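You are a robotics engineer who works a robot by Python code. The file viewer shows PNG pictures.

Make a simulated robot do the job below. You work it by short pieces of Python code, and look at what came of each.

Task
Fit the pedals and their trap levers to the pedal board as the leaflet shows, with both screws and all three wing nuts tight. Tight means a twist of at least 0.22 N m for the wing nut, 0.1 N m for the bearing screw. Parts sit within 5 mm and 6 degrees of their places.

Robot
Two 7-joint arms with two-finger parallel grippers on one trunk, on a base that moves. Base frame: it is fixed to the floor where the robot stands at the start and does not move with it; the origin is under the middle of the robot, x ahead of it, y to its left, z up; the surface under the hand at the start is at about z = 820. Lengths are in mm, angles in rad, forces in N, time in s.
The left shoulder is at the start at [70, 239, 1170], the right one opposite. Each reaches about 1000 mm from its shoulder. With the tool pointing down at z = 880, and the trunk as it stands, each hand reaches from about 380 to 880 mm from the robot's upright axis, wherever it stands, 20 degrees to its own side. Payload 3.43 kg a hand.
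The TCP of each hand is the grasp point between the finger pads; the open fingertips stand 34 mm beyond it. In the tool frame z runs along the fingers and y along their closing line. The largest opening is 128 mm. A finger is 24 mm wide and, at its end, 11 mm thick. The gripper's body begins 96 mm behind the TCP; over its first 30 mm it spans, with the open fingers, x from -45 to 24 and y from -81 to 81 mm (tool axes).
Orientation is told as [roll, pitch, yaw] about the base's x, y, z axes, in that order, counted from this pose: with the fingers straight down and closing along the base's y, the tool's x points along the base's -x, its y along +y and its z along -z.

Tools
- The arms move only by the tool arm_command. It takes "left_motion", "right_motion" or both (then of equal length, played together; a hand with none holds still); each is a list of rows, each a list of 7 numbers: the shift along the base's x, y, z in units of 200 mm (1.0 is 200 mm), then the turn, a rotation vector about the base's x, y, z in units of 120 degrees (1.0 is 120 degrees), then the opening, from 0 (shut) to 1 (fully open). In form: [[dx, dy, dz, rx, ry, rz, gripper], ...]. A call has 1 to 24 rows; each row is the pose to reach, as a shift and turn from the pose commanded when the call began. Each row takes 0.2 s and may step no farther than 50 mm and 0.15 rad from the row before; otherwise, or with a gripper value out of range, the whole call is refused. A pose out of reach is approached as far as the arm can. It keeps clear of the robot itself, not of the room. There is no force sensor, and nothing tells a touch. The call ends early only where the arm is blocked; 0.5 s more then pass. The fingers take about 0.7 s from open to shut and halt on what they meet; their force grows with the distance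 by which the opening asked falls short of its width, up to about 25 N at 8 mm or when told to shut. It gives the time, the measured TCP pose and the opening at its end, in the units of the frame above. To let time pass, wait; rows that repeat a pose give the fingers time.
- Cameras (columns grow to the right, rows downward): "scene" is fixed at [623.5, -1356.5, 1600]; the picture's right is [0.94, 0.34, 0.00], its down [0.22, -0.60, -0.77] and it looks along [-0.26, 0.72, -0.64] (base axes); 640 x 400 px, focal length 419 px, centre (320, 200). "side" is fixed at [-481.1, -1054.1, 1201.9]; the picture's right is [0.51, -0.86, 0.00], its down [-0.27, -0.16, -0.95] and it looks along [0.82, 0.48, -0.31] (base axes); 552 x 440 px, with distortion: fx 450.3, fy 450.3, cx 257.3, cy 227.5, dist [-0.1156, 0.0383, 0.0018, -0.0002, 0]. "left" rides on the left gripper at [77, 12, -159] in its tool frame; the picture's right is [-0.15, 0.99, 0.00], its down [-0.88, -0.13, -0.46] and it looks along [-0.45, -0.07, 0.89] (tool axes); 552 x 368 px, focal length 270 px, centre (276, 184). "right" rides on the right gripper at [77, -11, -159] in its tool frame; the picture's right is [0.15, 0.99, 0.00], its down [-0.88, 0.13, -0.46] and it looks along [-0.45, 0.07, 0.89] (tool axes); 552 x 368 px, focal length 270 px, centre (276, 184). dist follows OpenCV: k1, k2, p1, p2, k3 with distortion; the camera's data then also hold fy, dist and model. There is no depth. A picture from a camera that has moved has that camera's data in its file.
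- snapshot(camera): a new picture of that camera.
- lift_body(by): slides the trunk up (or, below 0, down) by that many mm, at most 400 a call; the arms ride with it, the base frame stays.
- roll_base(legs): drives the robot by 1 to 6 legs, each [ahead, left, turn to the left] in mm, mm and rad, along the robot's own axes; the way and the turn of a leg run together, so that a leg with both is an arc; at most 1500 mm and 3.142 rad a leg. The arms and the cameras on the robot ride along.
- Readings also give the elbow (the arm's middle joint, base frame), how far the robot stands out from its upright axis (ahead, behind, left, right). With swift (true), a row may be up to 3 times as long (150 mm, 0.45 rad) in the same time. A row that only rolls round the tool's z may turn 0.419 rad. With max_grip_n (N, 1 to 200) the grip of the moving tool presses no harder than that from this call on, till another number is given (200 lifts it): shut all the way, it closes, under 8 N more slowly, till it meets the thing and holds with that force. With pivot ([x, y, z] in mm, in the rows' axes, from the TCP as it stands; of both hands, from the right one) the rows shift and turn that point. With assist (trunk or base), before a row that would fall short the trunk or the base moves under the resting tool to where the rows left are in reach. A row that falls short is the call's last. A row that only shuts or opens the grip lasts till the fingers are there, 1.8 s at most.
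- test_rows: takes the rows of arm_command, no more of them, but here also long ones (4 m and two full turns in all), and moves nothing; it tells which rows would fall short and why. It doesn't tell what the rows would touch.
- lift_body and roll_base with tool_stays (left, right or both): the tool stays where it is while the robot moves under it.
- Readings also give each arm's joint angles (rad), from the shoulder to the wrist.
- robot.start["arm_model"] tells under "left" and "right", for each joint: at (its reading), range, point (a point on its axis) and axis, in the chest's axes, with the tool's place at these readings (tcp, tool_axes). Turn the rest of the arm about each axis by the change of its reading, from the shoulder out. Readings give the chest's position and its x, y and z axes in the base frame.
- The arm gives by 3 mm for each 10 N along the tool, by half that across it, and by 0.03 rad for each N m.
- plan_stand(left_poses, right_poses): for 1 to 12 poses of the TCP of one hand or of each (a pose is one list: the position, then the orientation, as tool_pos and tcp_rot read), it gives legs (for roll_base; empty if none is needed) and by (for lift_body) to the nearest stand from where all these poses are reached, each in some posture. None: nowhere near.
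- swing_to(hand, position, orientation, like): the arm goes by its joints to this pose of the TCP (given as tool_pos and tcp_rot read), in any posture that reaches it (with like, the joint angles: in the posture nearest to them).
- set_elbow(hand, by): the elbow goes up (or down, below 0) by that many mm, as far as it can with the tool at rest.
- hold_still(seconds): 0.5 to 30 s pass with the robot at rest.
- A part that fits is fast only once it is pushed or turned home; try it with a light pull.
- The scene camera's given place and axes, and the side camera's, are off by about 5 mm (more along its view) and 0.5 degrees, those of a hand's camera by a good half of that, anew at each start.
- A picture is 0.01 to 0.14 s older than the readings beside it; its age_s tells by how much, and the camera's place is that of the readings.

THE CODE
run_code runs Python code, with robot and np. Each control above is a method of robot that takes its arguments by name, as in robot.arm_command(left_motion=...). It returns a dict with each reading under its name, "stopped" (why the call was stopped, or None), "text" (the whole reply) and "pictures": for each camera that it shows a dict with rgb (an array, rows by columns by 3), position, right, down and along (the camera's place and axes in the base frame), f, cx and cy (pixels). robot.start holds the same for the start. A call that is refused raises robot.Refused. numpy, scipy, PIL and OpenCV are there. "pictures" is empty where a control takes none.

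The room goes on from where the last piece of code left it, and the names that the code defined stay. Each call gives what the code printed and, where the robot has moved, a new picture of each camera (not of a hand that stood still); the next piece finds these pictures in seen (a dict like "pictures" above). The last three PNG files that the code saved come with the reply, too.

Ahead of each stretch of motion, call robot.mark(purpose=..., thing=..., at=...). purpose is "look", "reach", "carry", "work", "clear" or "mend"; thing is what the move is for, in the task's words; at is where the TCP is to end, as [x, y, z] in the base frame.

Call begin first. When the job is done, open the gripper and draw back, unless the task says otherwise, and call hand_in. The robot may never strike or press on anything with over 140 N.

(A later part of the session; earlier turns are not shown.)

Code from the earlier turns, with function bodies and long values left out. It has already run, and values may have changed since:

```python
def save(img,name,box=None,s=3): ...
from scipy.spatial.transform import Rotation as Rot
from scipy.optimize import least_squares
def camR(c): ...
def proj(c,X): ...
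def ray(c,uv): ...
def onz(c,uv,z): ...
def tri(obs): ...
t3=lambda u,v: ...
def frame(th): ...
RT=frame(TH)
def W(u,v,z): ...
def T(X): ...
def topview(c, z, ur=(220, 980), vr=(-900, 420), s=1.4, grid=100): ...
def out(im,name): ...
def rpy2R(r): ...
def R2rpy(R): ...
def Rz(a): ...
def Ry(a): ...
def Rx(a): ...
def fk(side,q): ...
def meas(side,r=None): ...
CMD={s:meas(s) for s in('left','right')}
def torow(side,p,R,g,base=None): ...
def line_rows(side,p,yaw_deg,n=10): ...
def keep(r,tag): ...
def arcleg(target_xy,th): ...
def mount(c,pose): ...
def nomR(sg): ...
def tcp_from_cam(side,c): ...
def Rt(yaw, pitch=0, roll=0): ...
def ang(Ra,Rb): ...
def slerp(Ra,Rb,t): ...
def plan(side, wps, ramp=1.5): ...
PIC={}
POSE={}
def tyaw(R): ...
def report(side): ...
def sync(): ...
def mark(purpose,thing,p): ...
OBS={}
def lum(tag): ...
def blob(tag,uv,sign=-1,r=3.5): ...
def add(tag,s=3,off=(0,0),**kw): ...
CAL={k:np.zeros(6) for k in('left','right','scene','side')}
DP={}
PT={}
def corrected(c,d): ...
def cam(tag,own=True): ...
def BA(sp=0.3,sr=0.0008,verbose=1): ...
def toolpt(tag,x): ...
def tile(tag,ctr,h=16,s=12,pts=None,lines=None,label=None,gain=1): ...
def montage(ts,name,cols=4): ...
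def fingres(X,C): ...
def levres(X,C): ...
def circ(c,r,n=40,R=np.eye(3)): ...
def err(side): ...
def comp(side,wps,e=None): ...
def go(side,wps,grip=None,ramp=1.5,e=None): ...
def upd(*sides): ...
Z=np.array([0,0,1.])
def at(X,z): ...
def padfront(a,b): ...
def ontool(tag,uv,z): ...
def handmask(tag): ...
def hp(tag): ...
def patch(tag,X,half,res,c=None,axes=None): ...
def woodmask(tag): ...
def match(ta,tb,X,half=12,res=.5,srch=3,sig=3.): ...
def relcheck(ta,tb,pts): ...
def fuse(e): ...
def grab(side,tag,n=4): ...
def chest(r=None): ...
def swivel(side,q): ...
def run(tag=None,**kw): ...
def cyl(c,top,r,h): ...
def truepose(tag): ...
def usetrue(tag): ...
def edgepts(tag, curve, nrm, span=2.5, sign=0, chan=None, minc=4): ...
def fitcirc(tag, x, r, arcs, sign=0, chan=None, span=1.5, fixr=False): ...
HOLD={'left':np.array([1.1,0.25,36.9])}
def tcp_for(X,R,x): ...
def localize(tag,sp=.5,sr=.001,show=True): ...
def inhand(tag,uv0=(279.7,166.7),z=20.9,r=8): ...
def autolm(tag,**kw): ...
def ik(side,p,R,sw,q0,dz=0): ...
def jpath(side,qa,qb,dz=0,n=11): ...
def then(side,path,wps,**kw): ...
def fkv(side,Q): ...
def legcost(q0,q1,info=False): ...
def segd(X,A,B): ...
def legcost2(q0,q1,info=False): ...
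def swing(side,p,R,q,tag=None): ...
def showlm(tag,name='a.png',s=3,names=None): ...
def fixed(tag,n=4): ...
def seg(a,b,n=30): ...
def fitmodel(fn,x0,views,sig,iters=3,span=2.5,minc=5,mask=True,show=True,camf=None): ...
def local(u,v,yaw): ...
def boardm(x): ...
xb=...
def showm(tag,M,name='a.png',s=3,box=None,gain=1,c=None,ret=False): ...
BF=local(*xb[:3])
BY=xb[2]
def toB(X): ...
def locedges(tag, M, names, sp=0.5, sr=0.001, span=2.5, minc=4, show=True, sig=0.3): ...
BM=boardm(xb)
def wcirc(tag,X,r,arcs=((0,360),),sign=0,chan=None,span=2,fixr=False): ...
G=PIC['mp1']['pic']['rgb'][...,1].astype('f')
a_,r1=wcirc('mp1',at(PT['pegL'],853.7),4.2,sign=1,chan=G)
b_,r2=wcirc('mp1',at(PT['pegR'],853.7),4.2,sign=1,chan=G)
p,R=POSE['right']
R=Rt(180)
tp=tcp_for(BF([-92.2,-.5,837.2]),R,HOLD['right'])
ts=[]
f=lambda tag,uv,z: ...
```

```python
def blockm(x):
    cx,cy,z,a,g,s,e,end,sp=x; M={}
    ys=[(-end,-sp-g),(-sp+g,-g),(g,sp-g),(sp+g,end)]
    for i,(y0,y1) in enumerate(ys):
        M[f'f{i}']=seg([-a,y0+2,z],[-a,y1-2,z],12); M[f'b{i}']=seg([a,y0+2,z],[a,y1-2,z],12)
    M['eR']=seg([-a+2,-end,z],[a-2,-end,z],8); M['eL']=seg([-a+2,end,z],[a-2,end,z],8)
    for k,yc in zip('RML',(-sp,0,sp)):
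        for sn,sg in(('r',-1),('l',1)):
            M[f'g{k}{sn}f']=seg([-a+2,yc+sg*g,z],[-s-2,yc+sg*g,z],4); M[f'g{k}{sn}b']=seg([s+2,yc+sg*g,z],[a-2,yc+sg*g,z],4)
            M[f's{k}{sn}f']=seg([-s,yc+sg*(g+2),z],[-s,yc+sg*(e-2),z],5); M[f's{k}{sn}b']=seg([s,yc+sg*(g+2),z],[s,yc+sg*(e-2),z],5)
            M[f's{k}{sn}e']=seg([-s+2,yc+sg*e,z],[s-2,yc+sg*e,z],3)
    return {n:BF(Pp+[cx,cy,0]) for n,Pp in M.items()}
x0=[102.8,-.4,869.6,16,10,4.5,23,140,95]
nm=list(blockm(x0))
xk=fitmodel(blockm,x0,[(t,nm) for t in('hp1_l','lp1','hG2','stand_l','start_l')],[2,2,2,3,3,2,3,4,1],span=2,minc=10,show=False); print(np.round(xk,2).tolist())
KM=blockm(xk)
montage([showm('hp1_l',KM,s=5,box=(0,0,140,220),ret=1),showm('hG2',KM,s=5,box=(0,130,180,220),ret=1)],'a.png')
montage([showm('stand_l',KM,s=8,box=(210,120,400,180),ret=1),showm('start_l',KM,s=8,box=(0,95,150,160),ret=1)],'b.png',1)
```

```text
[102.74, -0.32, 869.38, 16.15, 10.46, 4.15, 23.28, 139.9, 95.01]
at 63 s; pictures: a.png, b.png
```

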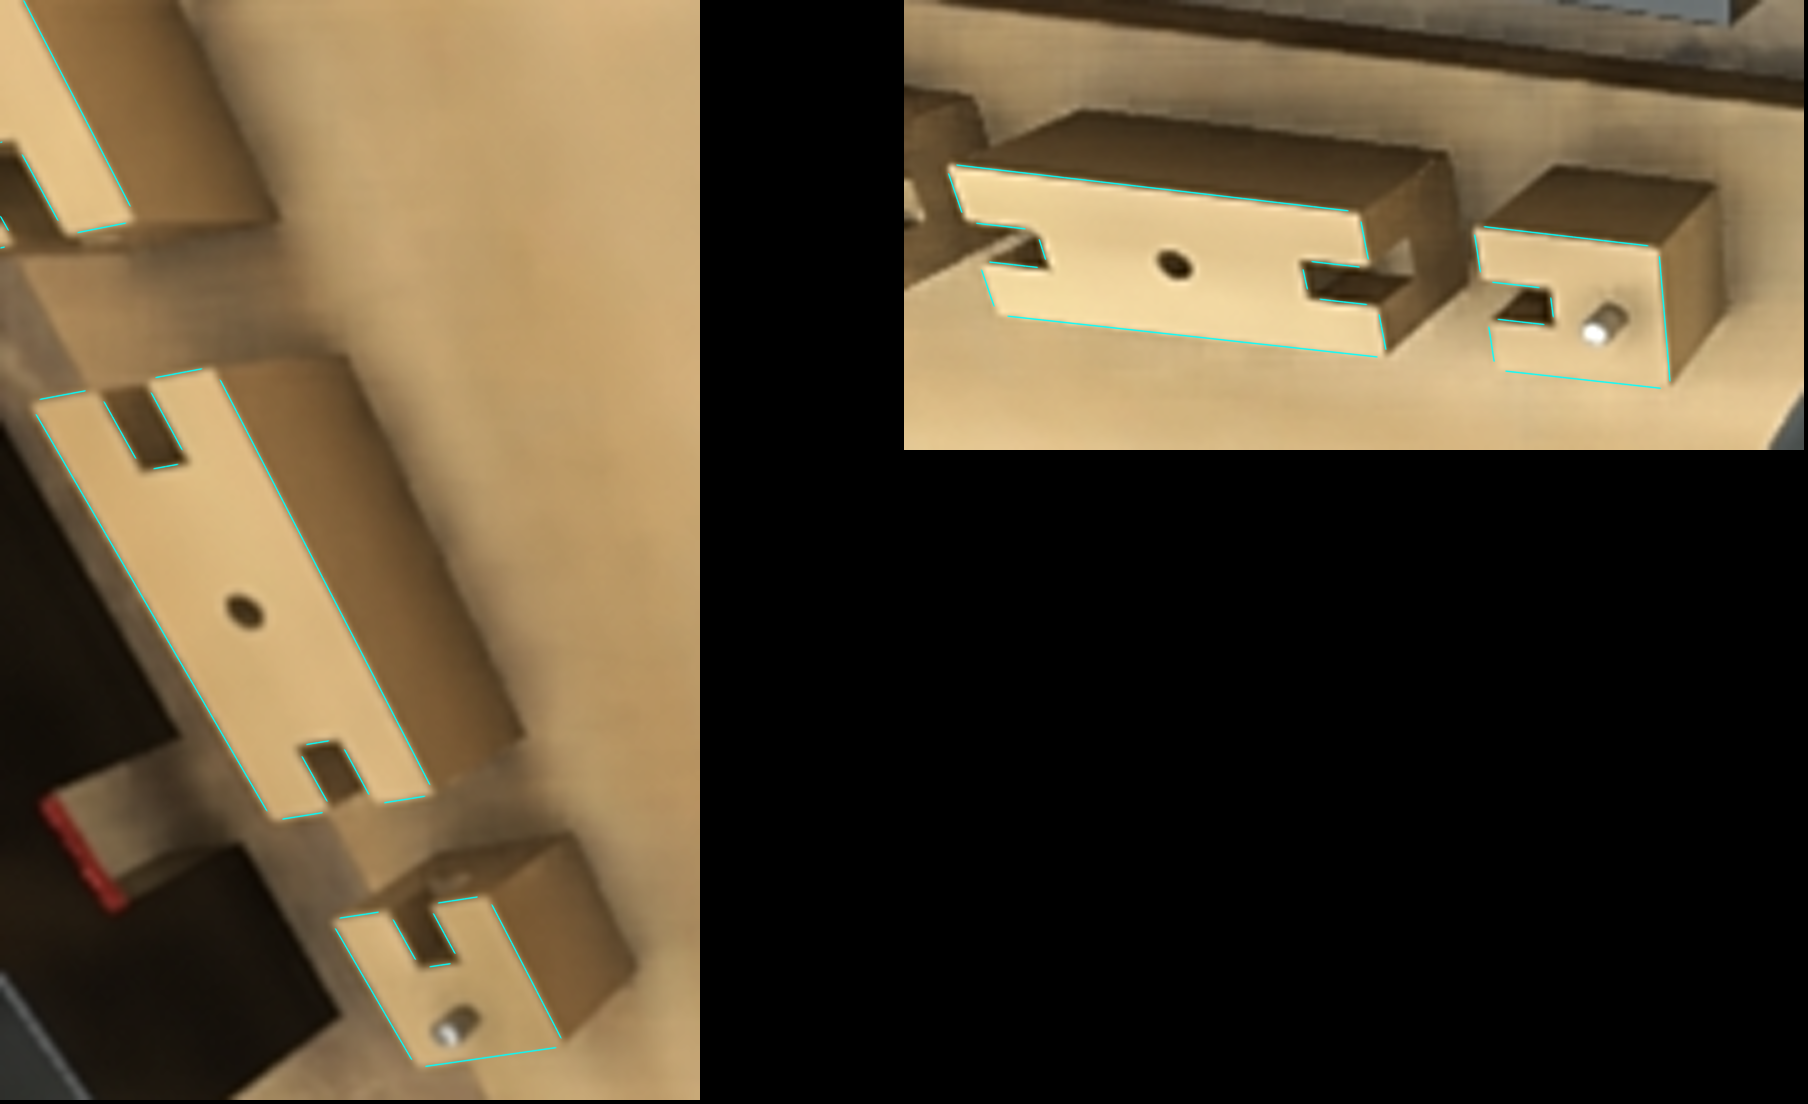

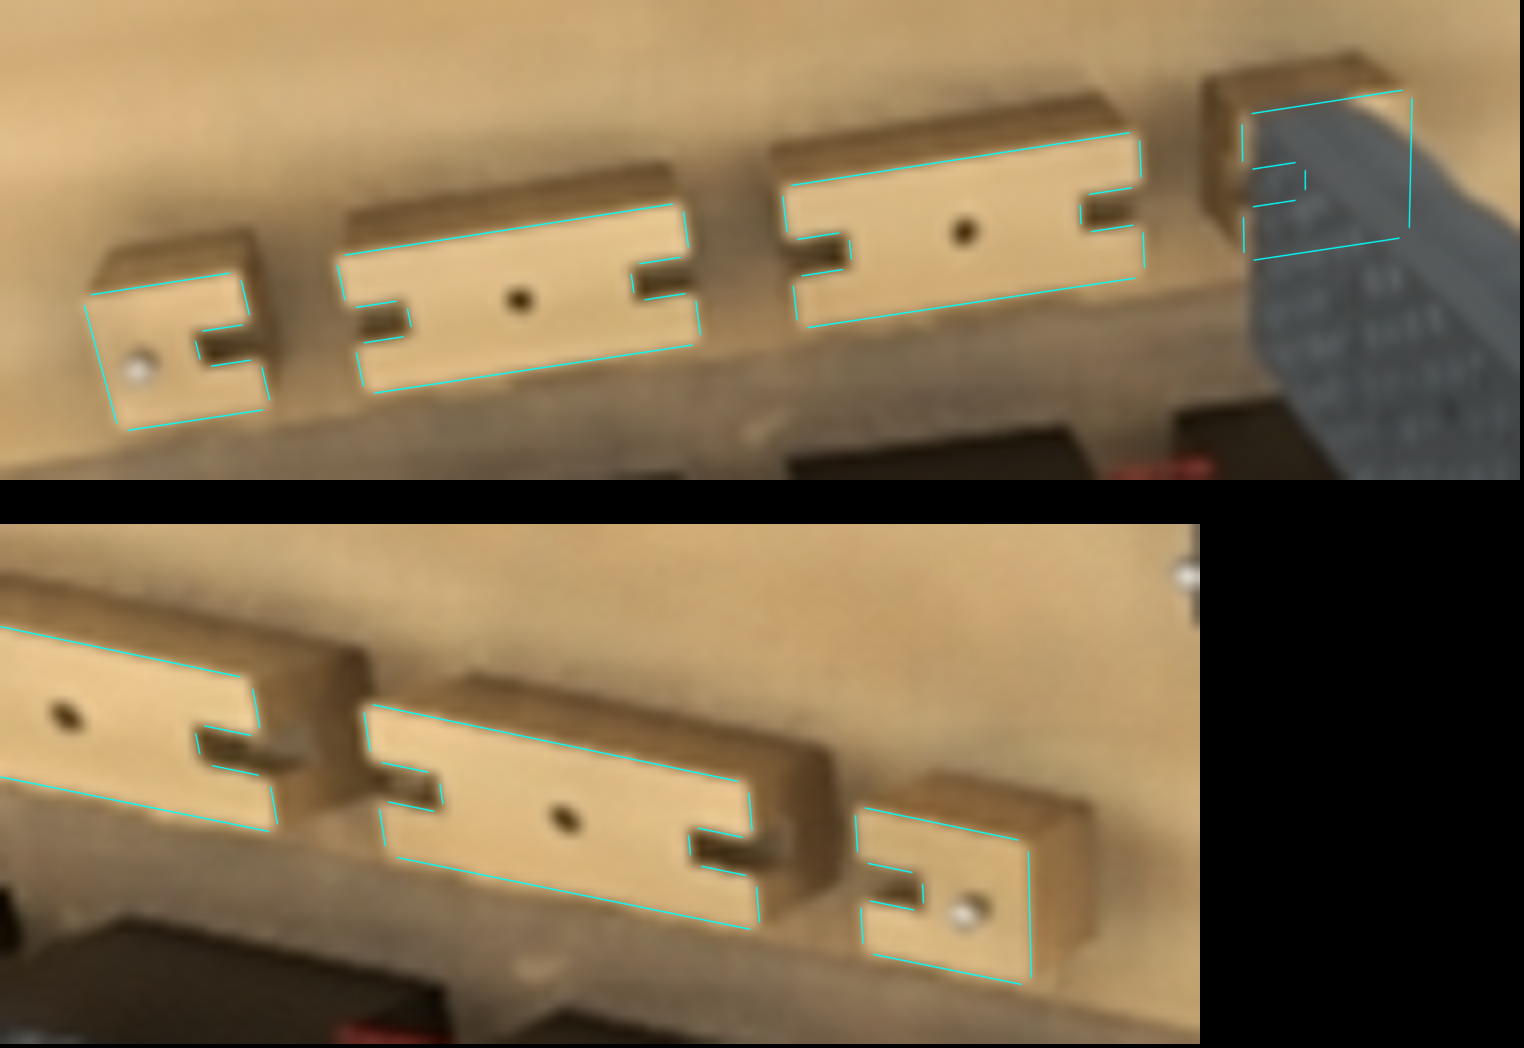

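```python
PED={'M':dict(u=845.5,v=-729.0,yaw=2.3,s=90),'L':dict(u=774.5,v=-43.3,yaw=-87.9,s=150),'R':dict(u=790.2,v=394.5,yaw=2.05,s=130)}
def pf(k): d=PED[k]; return local(d['u'],d['v'],d['yaw'])
p=POSE['right'][0]; hr=pf('M')([-171,0,940]); hl=pf('L')([-175,0,940])
b=go('right',[],grip=44)
b=then('right',b,[dict(p=at(p,985),b=55),dict(p=at(hr,985),b=35),dict(p=hr,R=Rt(182.3),v=25)])
usetrue('hL1')
a=go('left',[dict(p=hl,R=Rt(92.1),v=12)])
a=[(CMD['left'][0],CMD['left'][1],44)]*(len(b)-len(a))+a
mark('reach','pedals',at(hl,857))
r=run('hP',left=a,right=b)
save(PIC['hP_l']['pic']['rgb'],'a.png',(0,0,552,290),3)
save(PIC['hP_r']['pic']['rgb'],'b.png',(0,0,552,290),3)
```

```text
left tcp [767.36, 133.16, 940.06] rot [0.49, -0.18, 91.97] | err [-1.88, 2.66, 0.6] [0.03, 0.17, -0.23] | grip 44.2 q [1.6, 0.59, -1.6, 1.04, -1.54, 1.57, -1.08] t 68.4
right tcp [675.27, -734.23, 939.12] rot [-0.09, 0.17, -177.3] | err [1.73, 1.13, -0.76] [-0.03, 0.16, 0.19] | grip 44.3 q [1.46, 0.98, -1.35, 1.22, -1.67, 1.66, 0.18] t 68.4
at 68 s; pictures: scene, right, left, side, a.png, b.png
```

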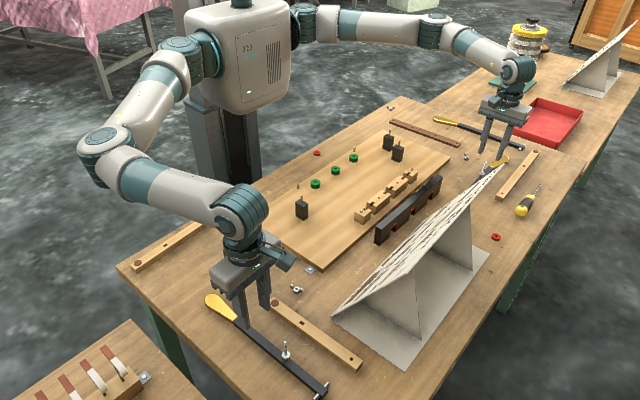

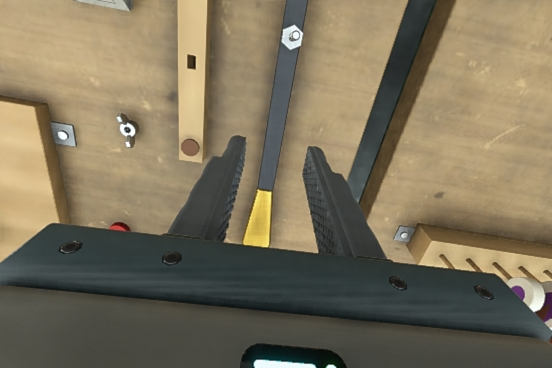

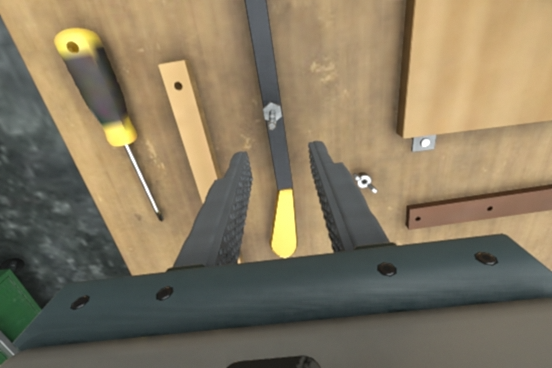

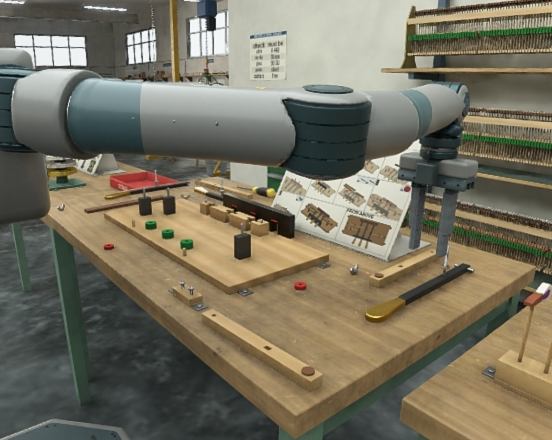

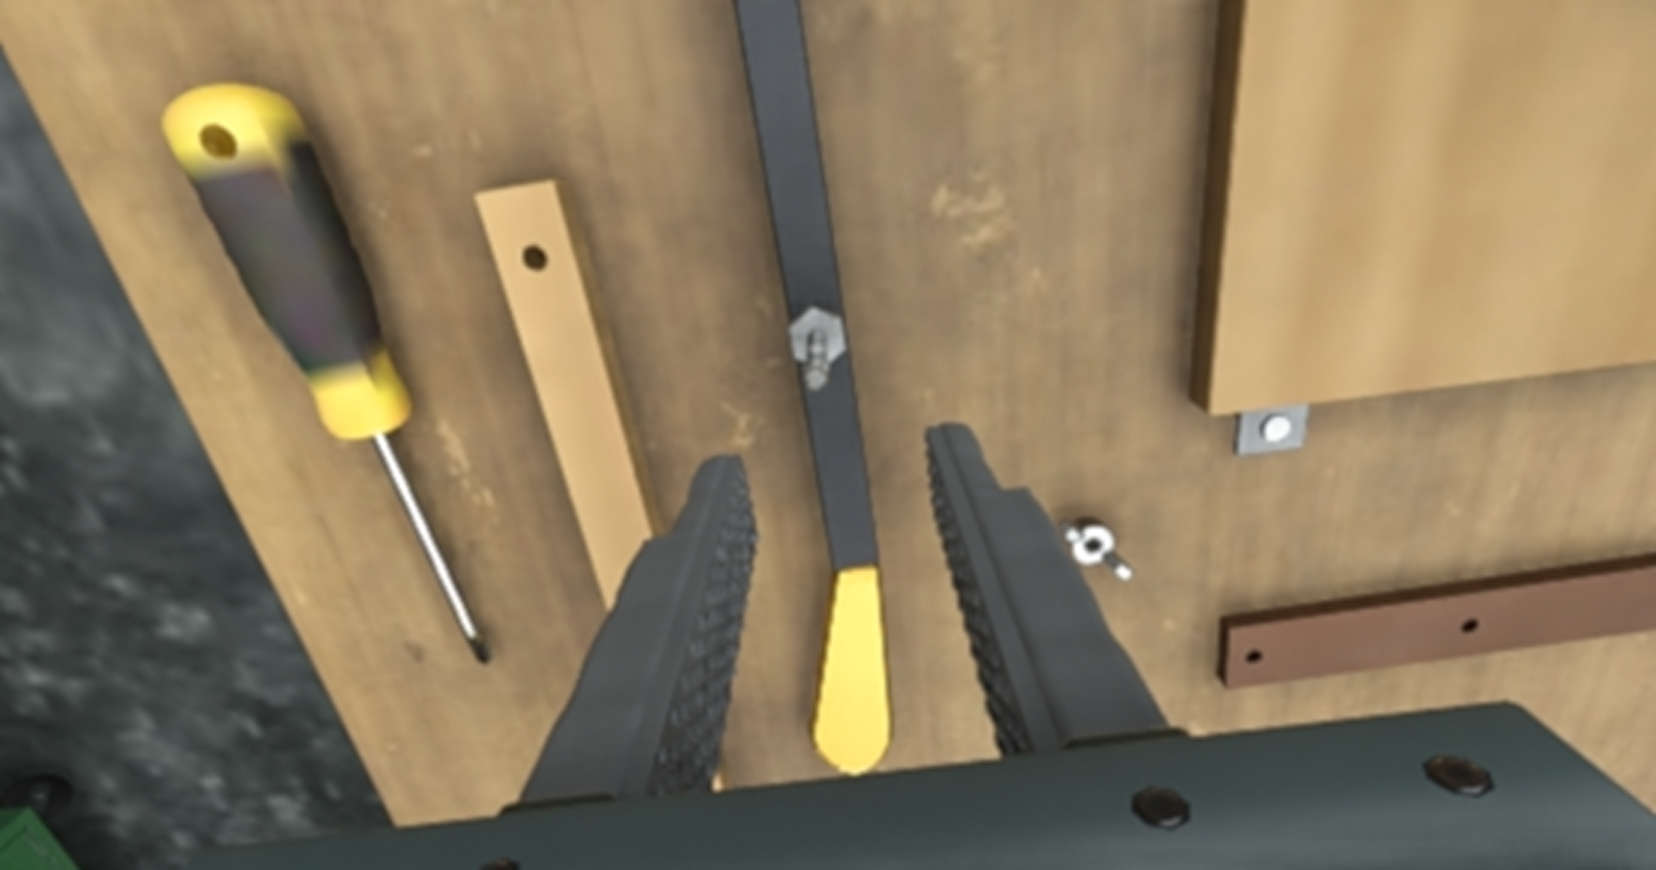

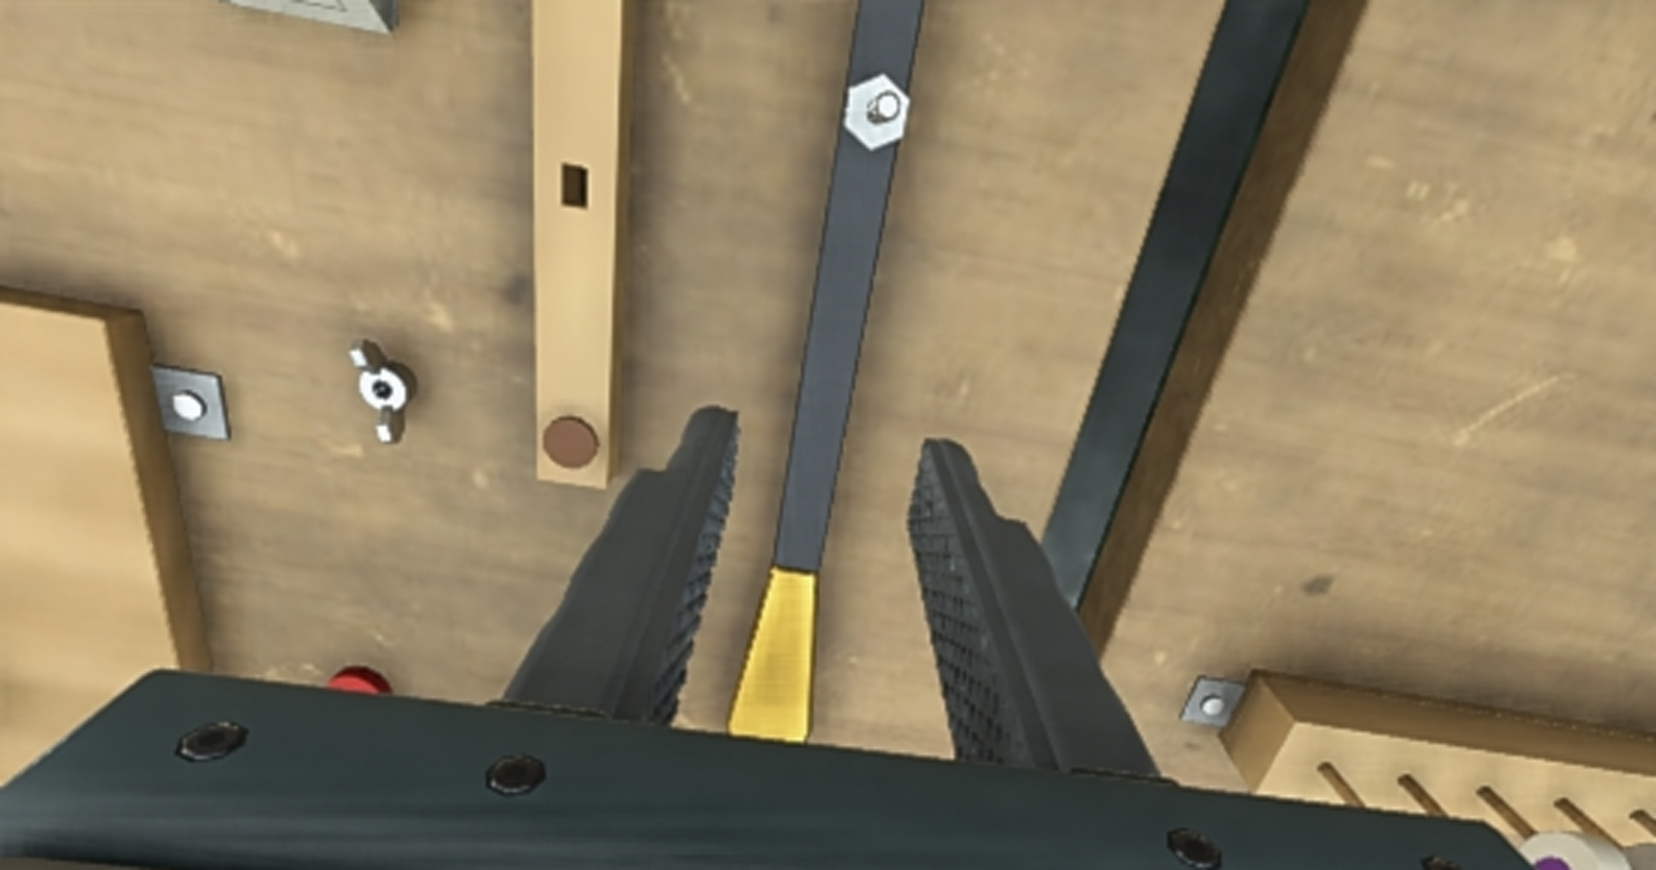

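```python
autolm('hP_l',Ar=-6,bBL=6,N2=-3.5,cap0=-3.5,cap1=-4); autolm('hP_r',Bs=-9,N1=-4.5,bBR=7); add('hP_r',Bp=(570,442,-11))
add('hP_l',sdh=(217,141,-8),sdt=(486,661)); add('hL1',sdt=(449,473)); add('hovG_l',sdt=(83,398)); add('scene',s=7,off=(330,90),sdh=(1346,815),sdt=(1475,656))
for k in list(OBS):
    if k[1] in('cFR','cFL','cBR','cBL'): OBS[k]=(OBS[k][0],1.0)
BA(sp=.5,sr=.001,verbose=0); print(T(PT['sdh']),T(PT['sdt']))
def pedlocal(s,w=8,h=12,hz=36,hr=9.8,Lb=240):
    M=dict(l=seg([-Lb+3,w,h],[6,w,h],80),r=seg([-Lb+3,-w,h],[6,-w,h],80),joint=seg([-Lb,-w+2,h],[-Lb,w-2,h],5))
    V=[[-s+hr*np.cos(a),hr*np.sin(a),hz] for a in np.radians(np.arange(0,361,60))]
    for i in range(6): M[f'h{i}']=seg(V[i],V[i+1],7)[1:-1]
    return M
def pedm(k):
    def fn(x):
        F=local(*x[:3]); M=pedlocal(PED[k]['s'],*x[3:8]); return {n:F(Pp+[0,0,820]) for n,Pp in M.items()}
    return fn
hexn=[f'h{i}' for i in range(6)]
for k,views in(('M',[('hP_r',['l','r','joint']+hexn),('scene',['l','joint']),('hG2',['r','joint'])]),('L',[('hP_l',['l','r','joint']+hexn),('hL1',['l','r','joint']+hexn),('hovG_l',['l','joint'])]),('R',[('hL1',['l','joint']),('hovG_l',['l']+hexn[:3]),('gripG_l',['l','joint']),('start_l',['r'])])):
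    d=PED[k]; x=fitmodel(pedm(k),[d['u'],d['v'],d['yaw'],8,12,36,9.8,240],views,[3,3,1,.5,.5,1,.5,2],minc=10); d.update(u=x[0],v=x[1],yaw=x[2],x=x)
montage([showm('hP_r',pedm('M')(PED['M']['x']),s=5,box=(230,0,330,210),ret=1),showm('hP_l',pedm('L')(PED['L']['x']),s=5,box=(230,0,330,210),ret=1),showm('hL1',pedm('L')(PED['L']['x']),s=5,box=(200,0,300,210),ret=1)],'a.png')
montage([showm('gripG_l',pedm('R')(PED['R']['x']),s=5,box=(110,200,440,290),ret=1),showm('hL1',pedm('R')(PED['R']['x']),s=5,box=(200,200,520,290),ret=1)],'b.png',1)
```

```text
cost 144.0 dof 307
left [-2.25, -0.88, 1.49] [-0.16, 0.17, -0.06] sd [0.24, 0.3, 0.36] [0.07, 0.05, 0.04]
right [0.24, 1.26, 2.5] [0.22, -0.11, 0.05] sd [0.23, 0.27, 0.35] [0.06, 0.04, 0.04]
scene [2.06, -0.5, -6.89] [-0.71, -0.51, 0.71] sd [1.42, 2.17, 0.92] [0.11, 0.07, 0.04]
side [0.87, 1.28, 3.05] [-0.5, 0.12, -0.02] sd [1.12, 1.38, 1.18] [0.09, 0.07, 0.07]
[923.6  37.8 851.5] [918.4 226.  825.5]
x [845.72, -729.12, 1.85, 9.3, 12.56, 35.56, 8.9, 241.27] 
sd [0.07, 0.19, 0.09, 0.11, 0.24, 1.08, 0.07, 0.24]
hP_r:l(50) 0.15  hP_r:r(57) -0.01  hP_r:joint(5) 0.43  hP_r:h0(5) 0.09  hP_r:h1(5) -0.23  hP_r:h2(5) 0.06  hP_r:h3(5) 0.04  hP_r:h4(5) -0.04  hP_r:h5(5) -0.02  scene:l(76) -0.37  scene:joint(5) -0.11  hG2:r(20) -0.14  hG2:joint(5) -0.19
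x [775.62, -42.88, -87.7, 9.49, 12.06, 35.86, 9.06, 241.59] 
sd [0.24, 0.07, 0.09, 0.08, 0.31, 0.38, 0.05, 0.17]
hP_l:l(53) -0.04  hP_l:r(53) 0.35  hP_l:joint(5) -0.24  hP_l:h0(5) 0.08  hP_l:h1(5) 0.34  hP_l:h2(3) -0.03  hP_l:h3(4) -0.07  hP_l:h4(5) 0.25  hP_l:h5(5) -0.06  hL1:l(34) 0.18  hL1:r(38) -0.27  hL1:joint(5) -0.10  hL1:h0(5) -0.04  hL1:h1(5) 0.07  hL1:h2(5) -0.03  hL1:h3(5) -0.01  hL1:h4(5) -0.13  hL1:h5(5) -0.09  hovG_l:l(22) 0.02  hovG_l:joint(5) 0.20
x [790.72, 391.32, 1.18, 11.21, 12.11, 35.94, 9.75, 241.93] 
sd [0.26, 0.69, 0.26, 0.22, 0.5, 0.77, 0.39, 0.4]
hL1:joint(3) -0.04  hovG_l:l(39) -0.05  hovG_l:h0(2) -0.01  hovG_l:h2(3) -0.11  gripG_l:joint(2) 0.01  start_l:r(55) -0.04
at 68 s; pictures: a.png, b.png
```

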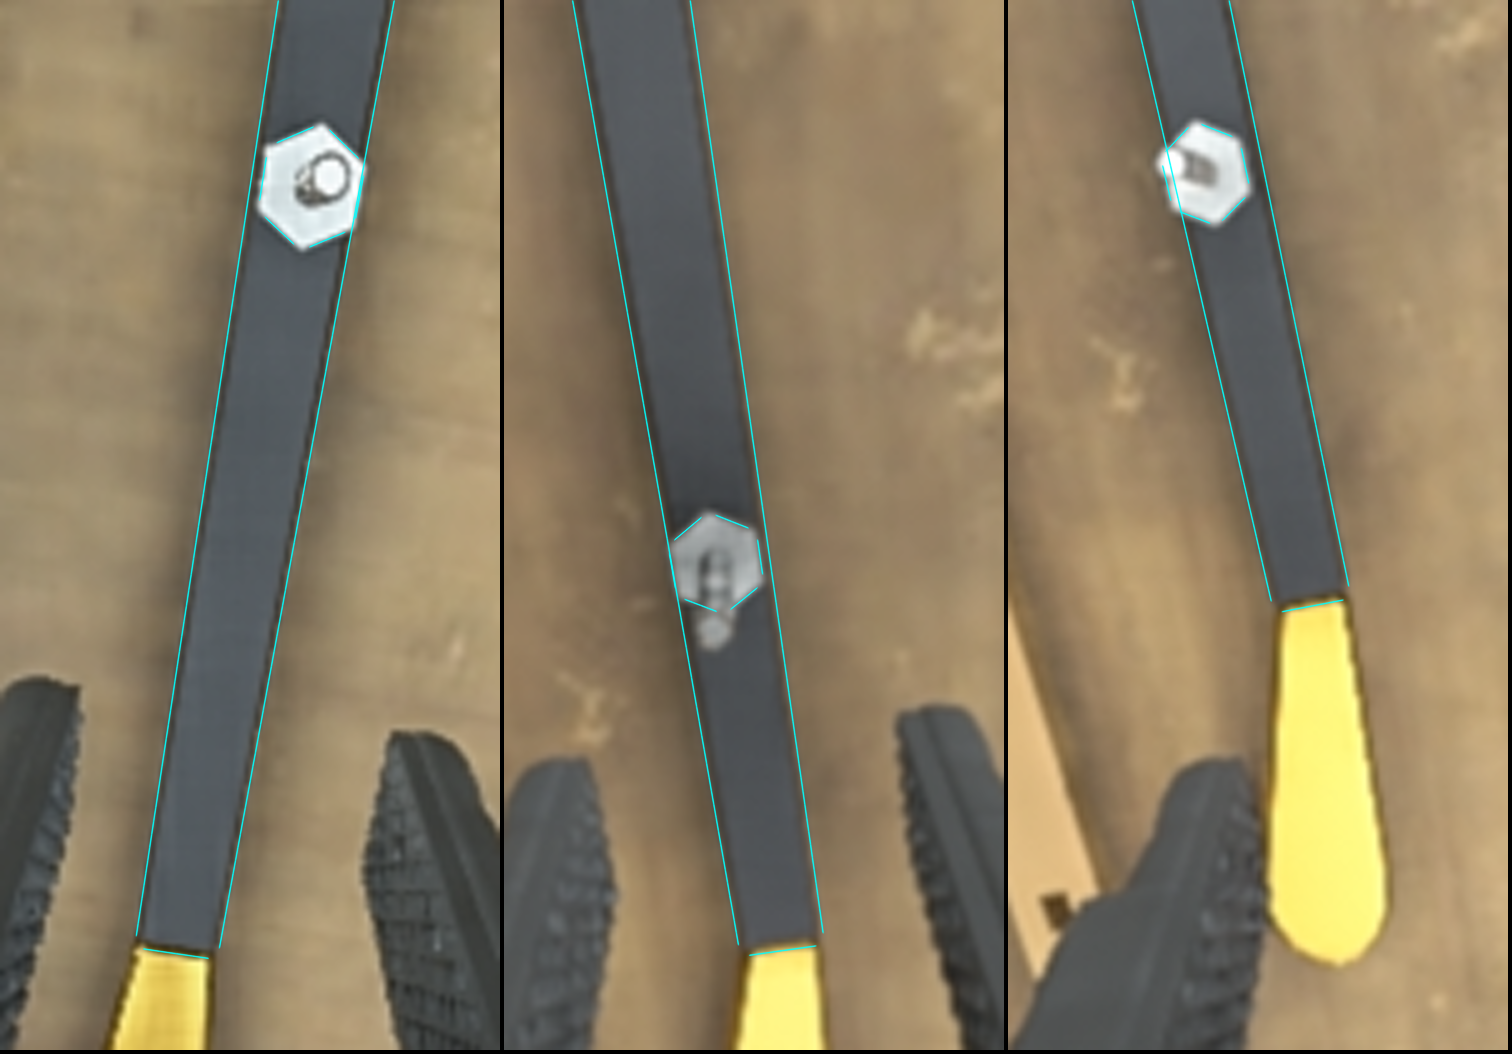

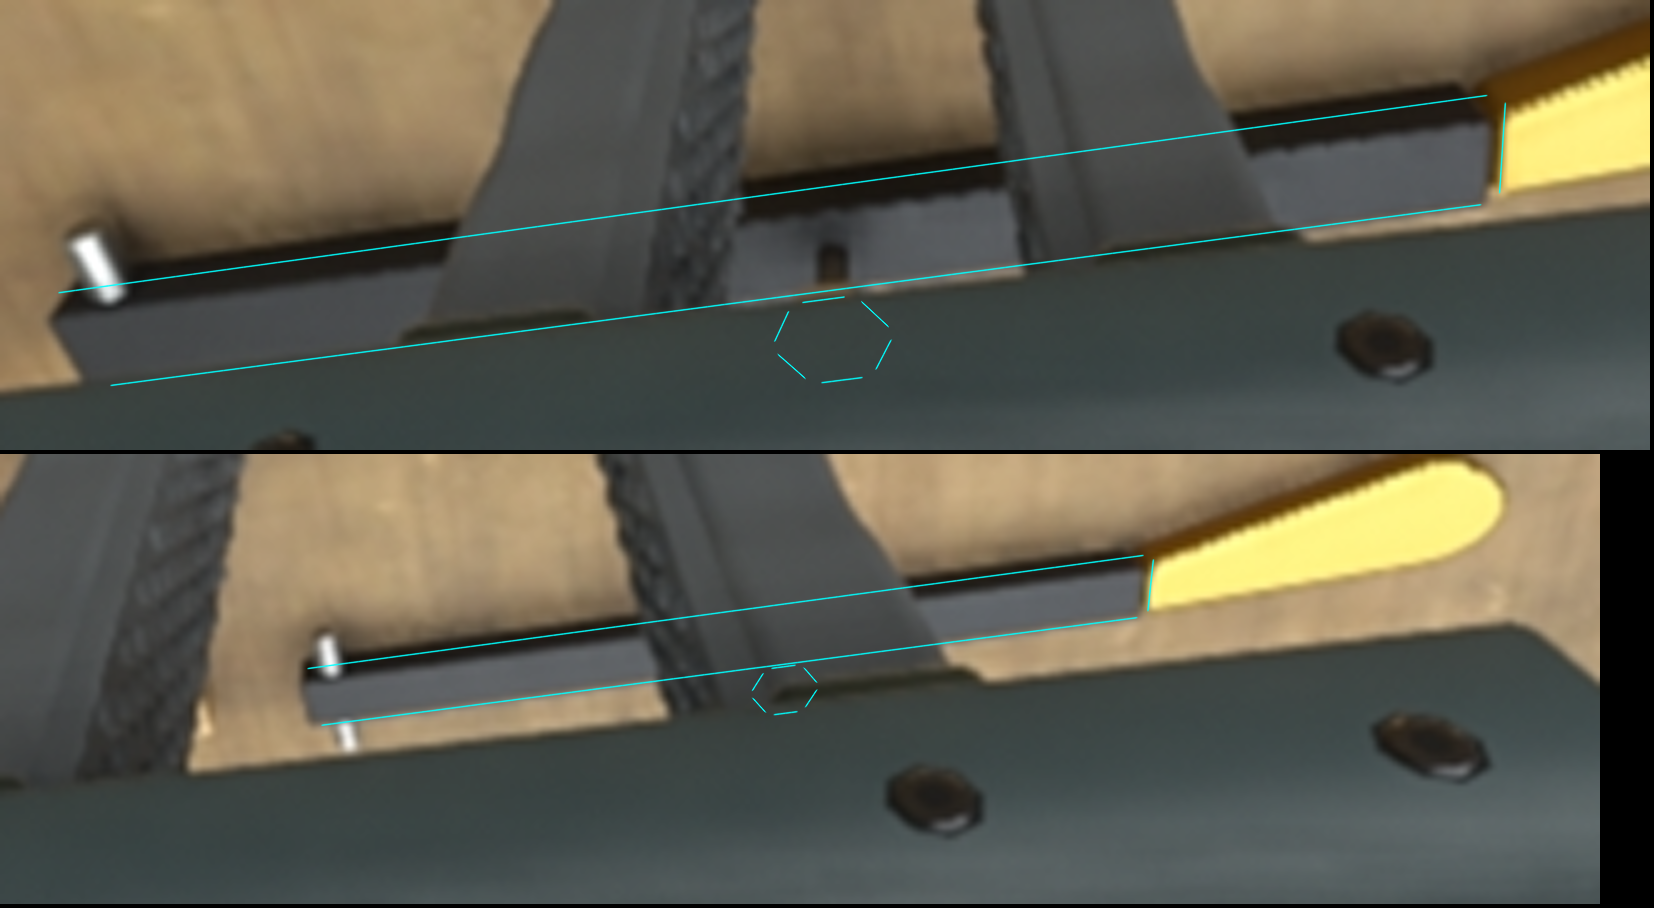

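```python
usetrue('hP_l'); usetrue('hP_r')
gl=pf('L')([-174,0,856.3]); gr=pf('M')([-170,0,856.3])
def grasp(side,g,R,up=30,v=15,gr=0,pre=None):
    a=go(side,(pre or [])+[dict(p=g+up*Z,R=R,v=35,b=10),dict(p=g,v=v)]); a+=[a[-1]]; a+=[(a[-1][0],a[-1][1],gr)]; return a
a,b=padfront(grasp('left',gl,Rt(180+PED['L']['yaw'])),grasp('right',gr,Rt(180+PED['M']['yaw'])))
mark('reach','pedals',gl)
r=run('gP',left=a,right=b,max_grip_n=200)
def heldm(tag,Mloc,flip=np.diag([1.,-1,-1])):
    # part frame (z up, x as tool x) placed in the tool frame by x = [tx,ty,tz,rx,ry,rz(deg)]
    def fn(x):
        R=Rot.from_rotvec(np.radians(x[3:6])).as_matrix()@flip
        return {n:toolpt(tag,Pp@R.T+x[:3]) for n,Pp in Mloc.items()}
    return fn
nomcam=lambda t:cam(t,False)
def pedheld(tag,k,gx,x0=None,sig=(3,1,.5,1,.3,1)):
    Mloc={n:Pp+[gx,0,0] for n,Pp in pedlocal(PED[k]['s'],9.3,12.2,36,9.0,241.3).items()}
    x=fitmodel(heldm(tag,Mloc),x0 if x0 is not None else [0,0,36.3,0,0,0],[(tag,['l','r']+hexn)],sig,minc=8,camf=nomcam,span=3); return x,Mloc
xl,Ml=pedheld('gP_l','L',174); xr,Mr=pedheld('gP_r','M',170)
montage([showm('gP_l',heldm('gP_l',Ml)(xl),s=4,box=(200,0,350,260),c=nomcam('gP_l'),ret=1),showm('gP_r',heldm('gP_r',Mr)(xr),s=4,box=(200,0,350,260),c=nomcam('gP_r'),ret=1)],'a.png')
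```

```text
left tcp [769.27, 130.06, 857.02] rot [-0.22, -0.23, 92.41] | err [-1.14, 1.38, 1.65] [0.26, -0.03, -0.12] | grip 18.0 q [1.48, 0.58, -1.62, 1.02, -1.59, 1.44, -1.08] t 70.8
right tcp [675.88, -735.04, 856.67] rot [-0.26, -0.02, -178.3] | err [1.04, 0.31, -0.26] [0.21, 0.23, 0.08] | grip 18.0 q [1.33, 0.96, -1.37, 1.18, -1.7, 1.52, 0.18] t 70.8
x [-1.08, 0.97, 38.11, -0.66, -0.03, -0.4] 
sd [0.39, 0.2, 1.1, 0.36, 0.3, 0.11]
gP_l:l(29) -0.31  gP_l:r(26) 0.24  gP_l:h0(5) 0.09  gP_l:h3(3) 0.17  gP_l:h5(5) 0.02
x [-0.43, 0.17, 38.14, -0.37, -0.45, -0.06] 
sd [0.41, 0.15, 1.12, 0.27, 0.67, 0.12]
gP_r:l(21) -0.05  gP_r:r(37) 0.04  gP_r:h0(5) 0.39  gP_r:h1(5) -0.28  gP_r:h2(5) 0.26  gP_r:h3(5) 0.04  gP_r:h4(2) -0.02  gP_r:h5(3) 0.19
at 71 s; pictures: scene, right, left, side, a.png
```

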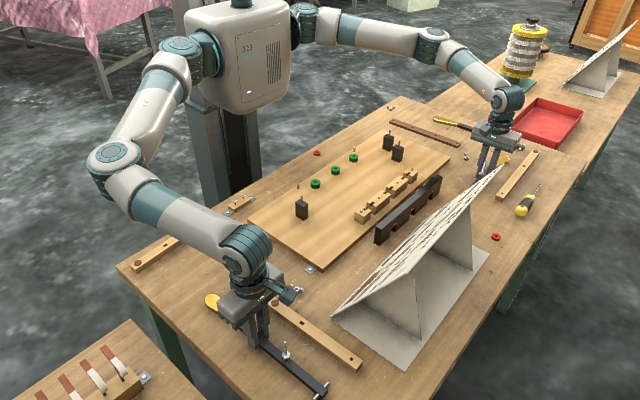

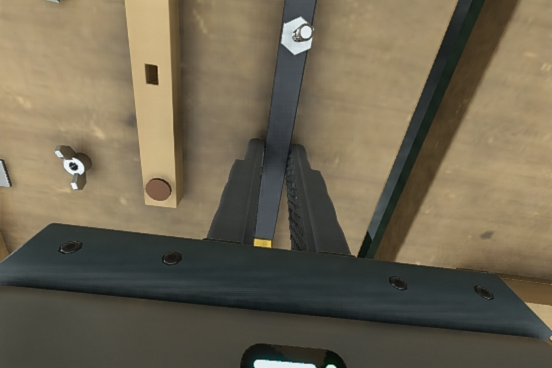

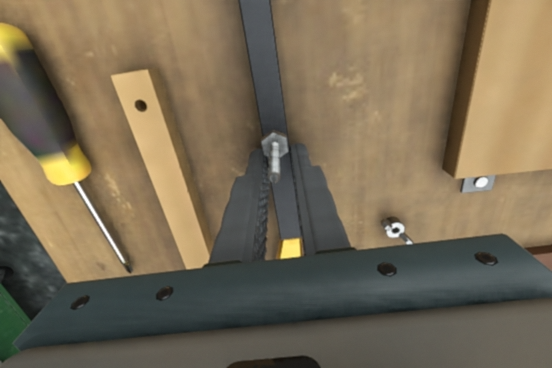

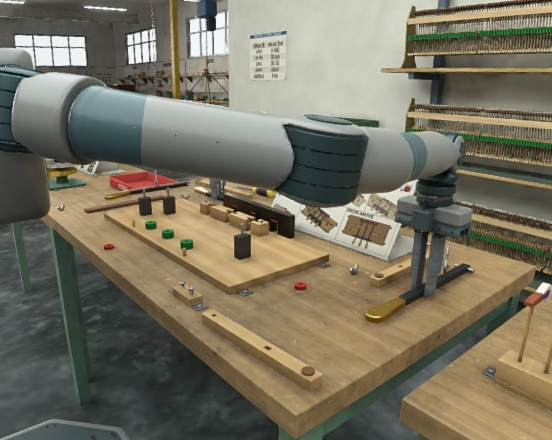

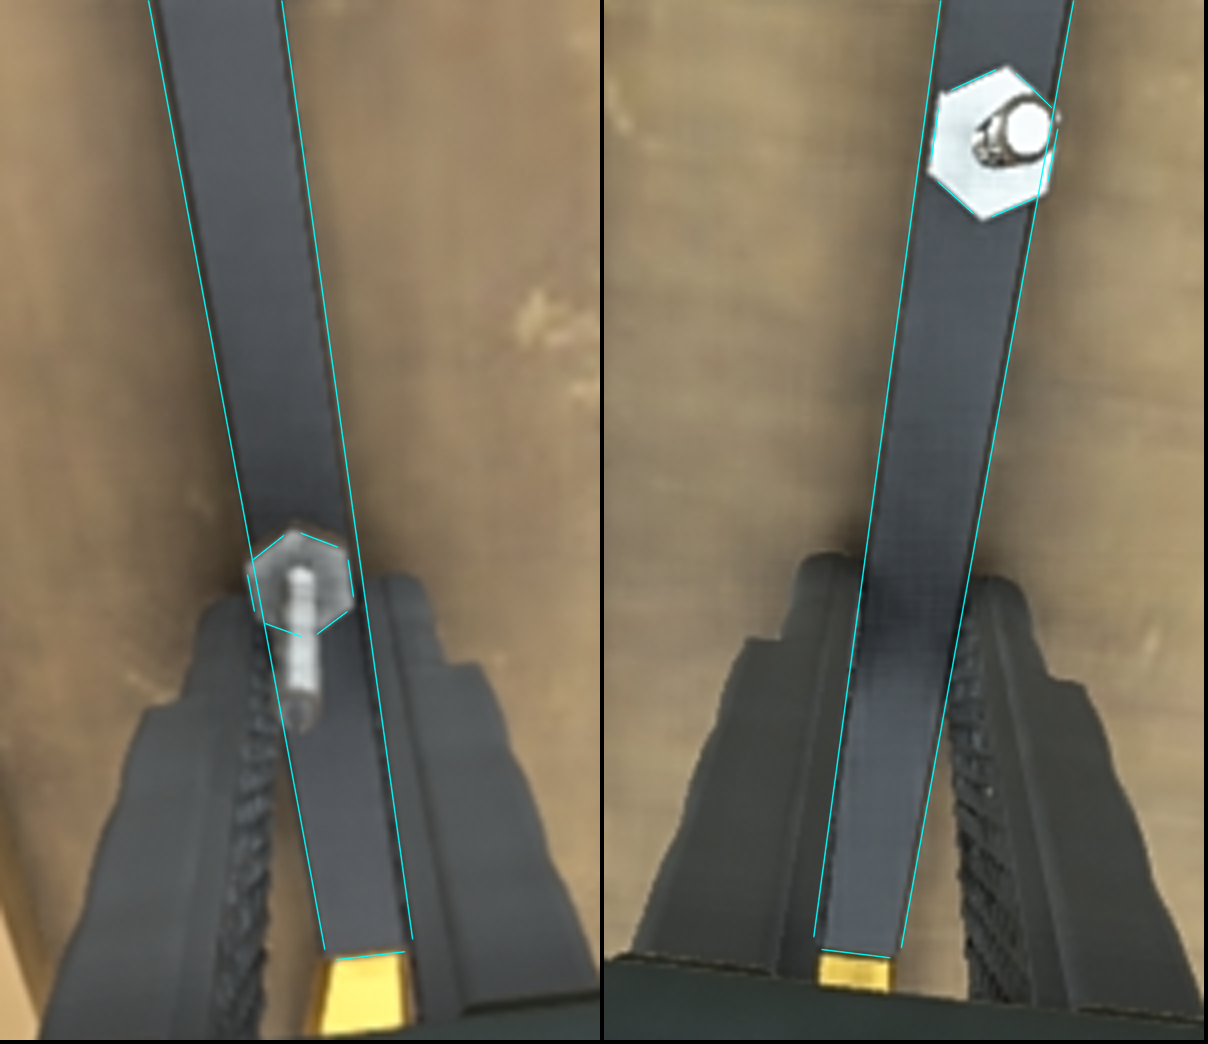

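```python
autolm('gP_l',Ar=-8,bBL=7,N2=-4.5); localize('gP_l'); autolm('gP_r',Bs=-12,N1=-6); localize('gP_r')
RB=RT@Rz(np.radians(BY)); FLIP=np.diag([1.,-1,-1])
def pedheld(tag,k,gx,z,x0=None,sig=(3,1,.1,.4,.3,1),names=None):
    Mloc={n:Pp+[gx,0,0] for n,Pp in pedlocal(PED[k]['s'],9.15,12.2,36,9.0,241.3).items()}
    x=fitmodel(heldm(tag,Mloc),x0 if x0 is not None else [0,0,z,0,0,0],[(tag,names or ['l','r']+hexn)],sig,minc=8,camf=nomcam,span=3); return x,Mloc
xl,Ml=pedheld('gP_l','L',174,POSE['left'][0][2]-820); xr,Mr=pedheld('gP_r','M',170,POSE['right'][0][2]-820)
def tcp_part(x,Xw,Rw,ref):
    # TCP pose that puts the held part's point ref at Xw with orientation Rw
    Rp=Rot.from_rotvec(np.radians(x[3:6])).as_matrix()@FLIP; R=Rw@Rp.T
    return np.array(Xw)-R@(x[:3]+Rp@np.array(ref,float)),R
def part_now(x,side,ref):
    p,R=POSE[side]; Rp=Rot.from_rotvec(np.radians(x[3:6])).as_matrix()@FLIP
    return p+R@(x[:3]+Rp@np.array(ref,float)),R@Rp
YP={'L':94.7,'M':-.3,'R':-95.3}
tp,R=tcp_part(xl,BF([102.74,YP['L'],888]),RB,[174,0,0]); print(T(tp),tyaw(R))
p,R0_=POSE['left']
a=go('left',[dict(p=p+25*Z,R=R0_,v=15,b=0),dict(p=at(p,992),b=45,v=35),dict(p=at(tp,992),R=R,b=35,v=40,w=.12),dict(p=tp,v=22)])
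mark('carry','left pedal',tp-34*Z)
r=run('pL1',left=a)
xl1,Ml=pedheld('pL1','L',174,0,x0=xl,sig=(1,.5,.3,.5,3,.5))
showm('pL1',{**heldm('pL1',Ml)(xl1),**BM,**KM},c=nomcam('pL1'))
```

```text
gP_l dp [0.56, -0.07, 0.38] [-0.0, -0.03, 0.03] {'Ar': [0.1, 0.1], 'bBL': [0.0, -0.3], 'N2': [0.0, -0.0]}
gP_r dp [-0.15, -0.28, 0.3] [-0.02, -0.03, 0.01] {'Bs': [-0.2, 0.0], 'N1': [0.3, -0.1]}
x [-0.59, 0.66, 36.66, -0.2, 0.04, -0.18] 
sd [0.24, 0.18, 0.1, 0.3, 0.29, 0.12]
gP_l:l(30) -0.12  gP_l:r(26) 0.04  gP_l:h0(5) 0.12  gP_l:h3(3) 0.31  gP_l:h5(5) 0.08
x [-0.9, 0.05, 36.27, -0.28, -1.21, -0.06] 
sd [0.34, 0.12, 0.1, 0.24, 0.58, 0.11]
gP_r:l(21) 0.05  gP_r:r(35) -0.10  gP_r:h0(5) 0.51  gP_r:h1(5) -0.23  gP_r:h2(5) 0.31  gP_r:h3(5) 0.09  gP_r:h4(2) 0.09  gP_r:h5(3) 0.27
[439.6 -85.7 924.7] [  -0.2   -0.  -179.5]
left tcp [440.18, -85.18, 925.15] rot [-0.2, -0.21, -179.52] | err [-1.15, 2.04, 1.76] [0.25, 0.15, -0.15] | grip 18.0 q [1.63, 0.59, -1.66, 2.29, -1.58, 1.5, 1.7] t 75.7
x [-2.29, 0.4, 36.93, -0.48, -2.02, -0.18] 
sd [0.87, 0.15, 0.46, 0.33, 1.16, 0.12]
pL1:l(41) -0.19  pL1:r(26) 0.15  pL1:h0(5) 0.32  pL1:h3(3) 0.50  pL1:h5(5) 0.05
at 76 s; pictures: scene, left, side, a.png
```

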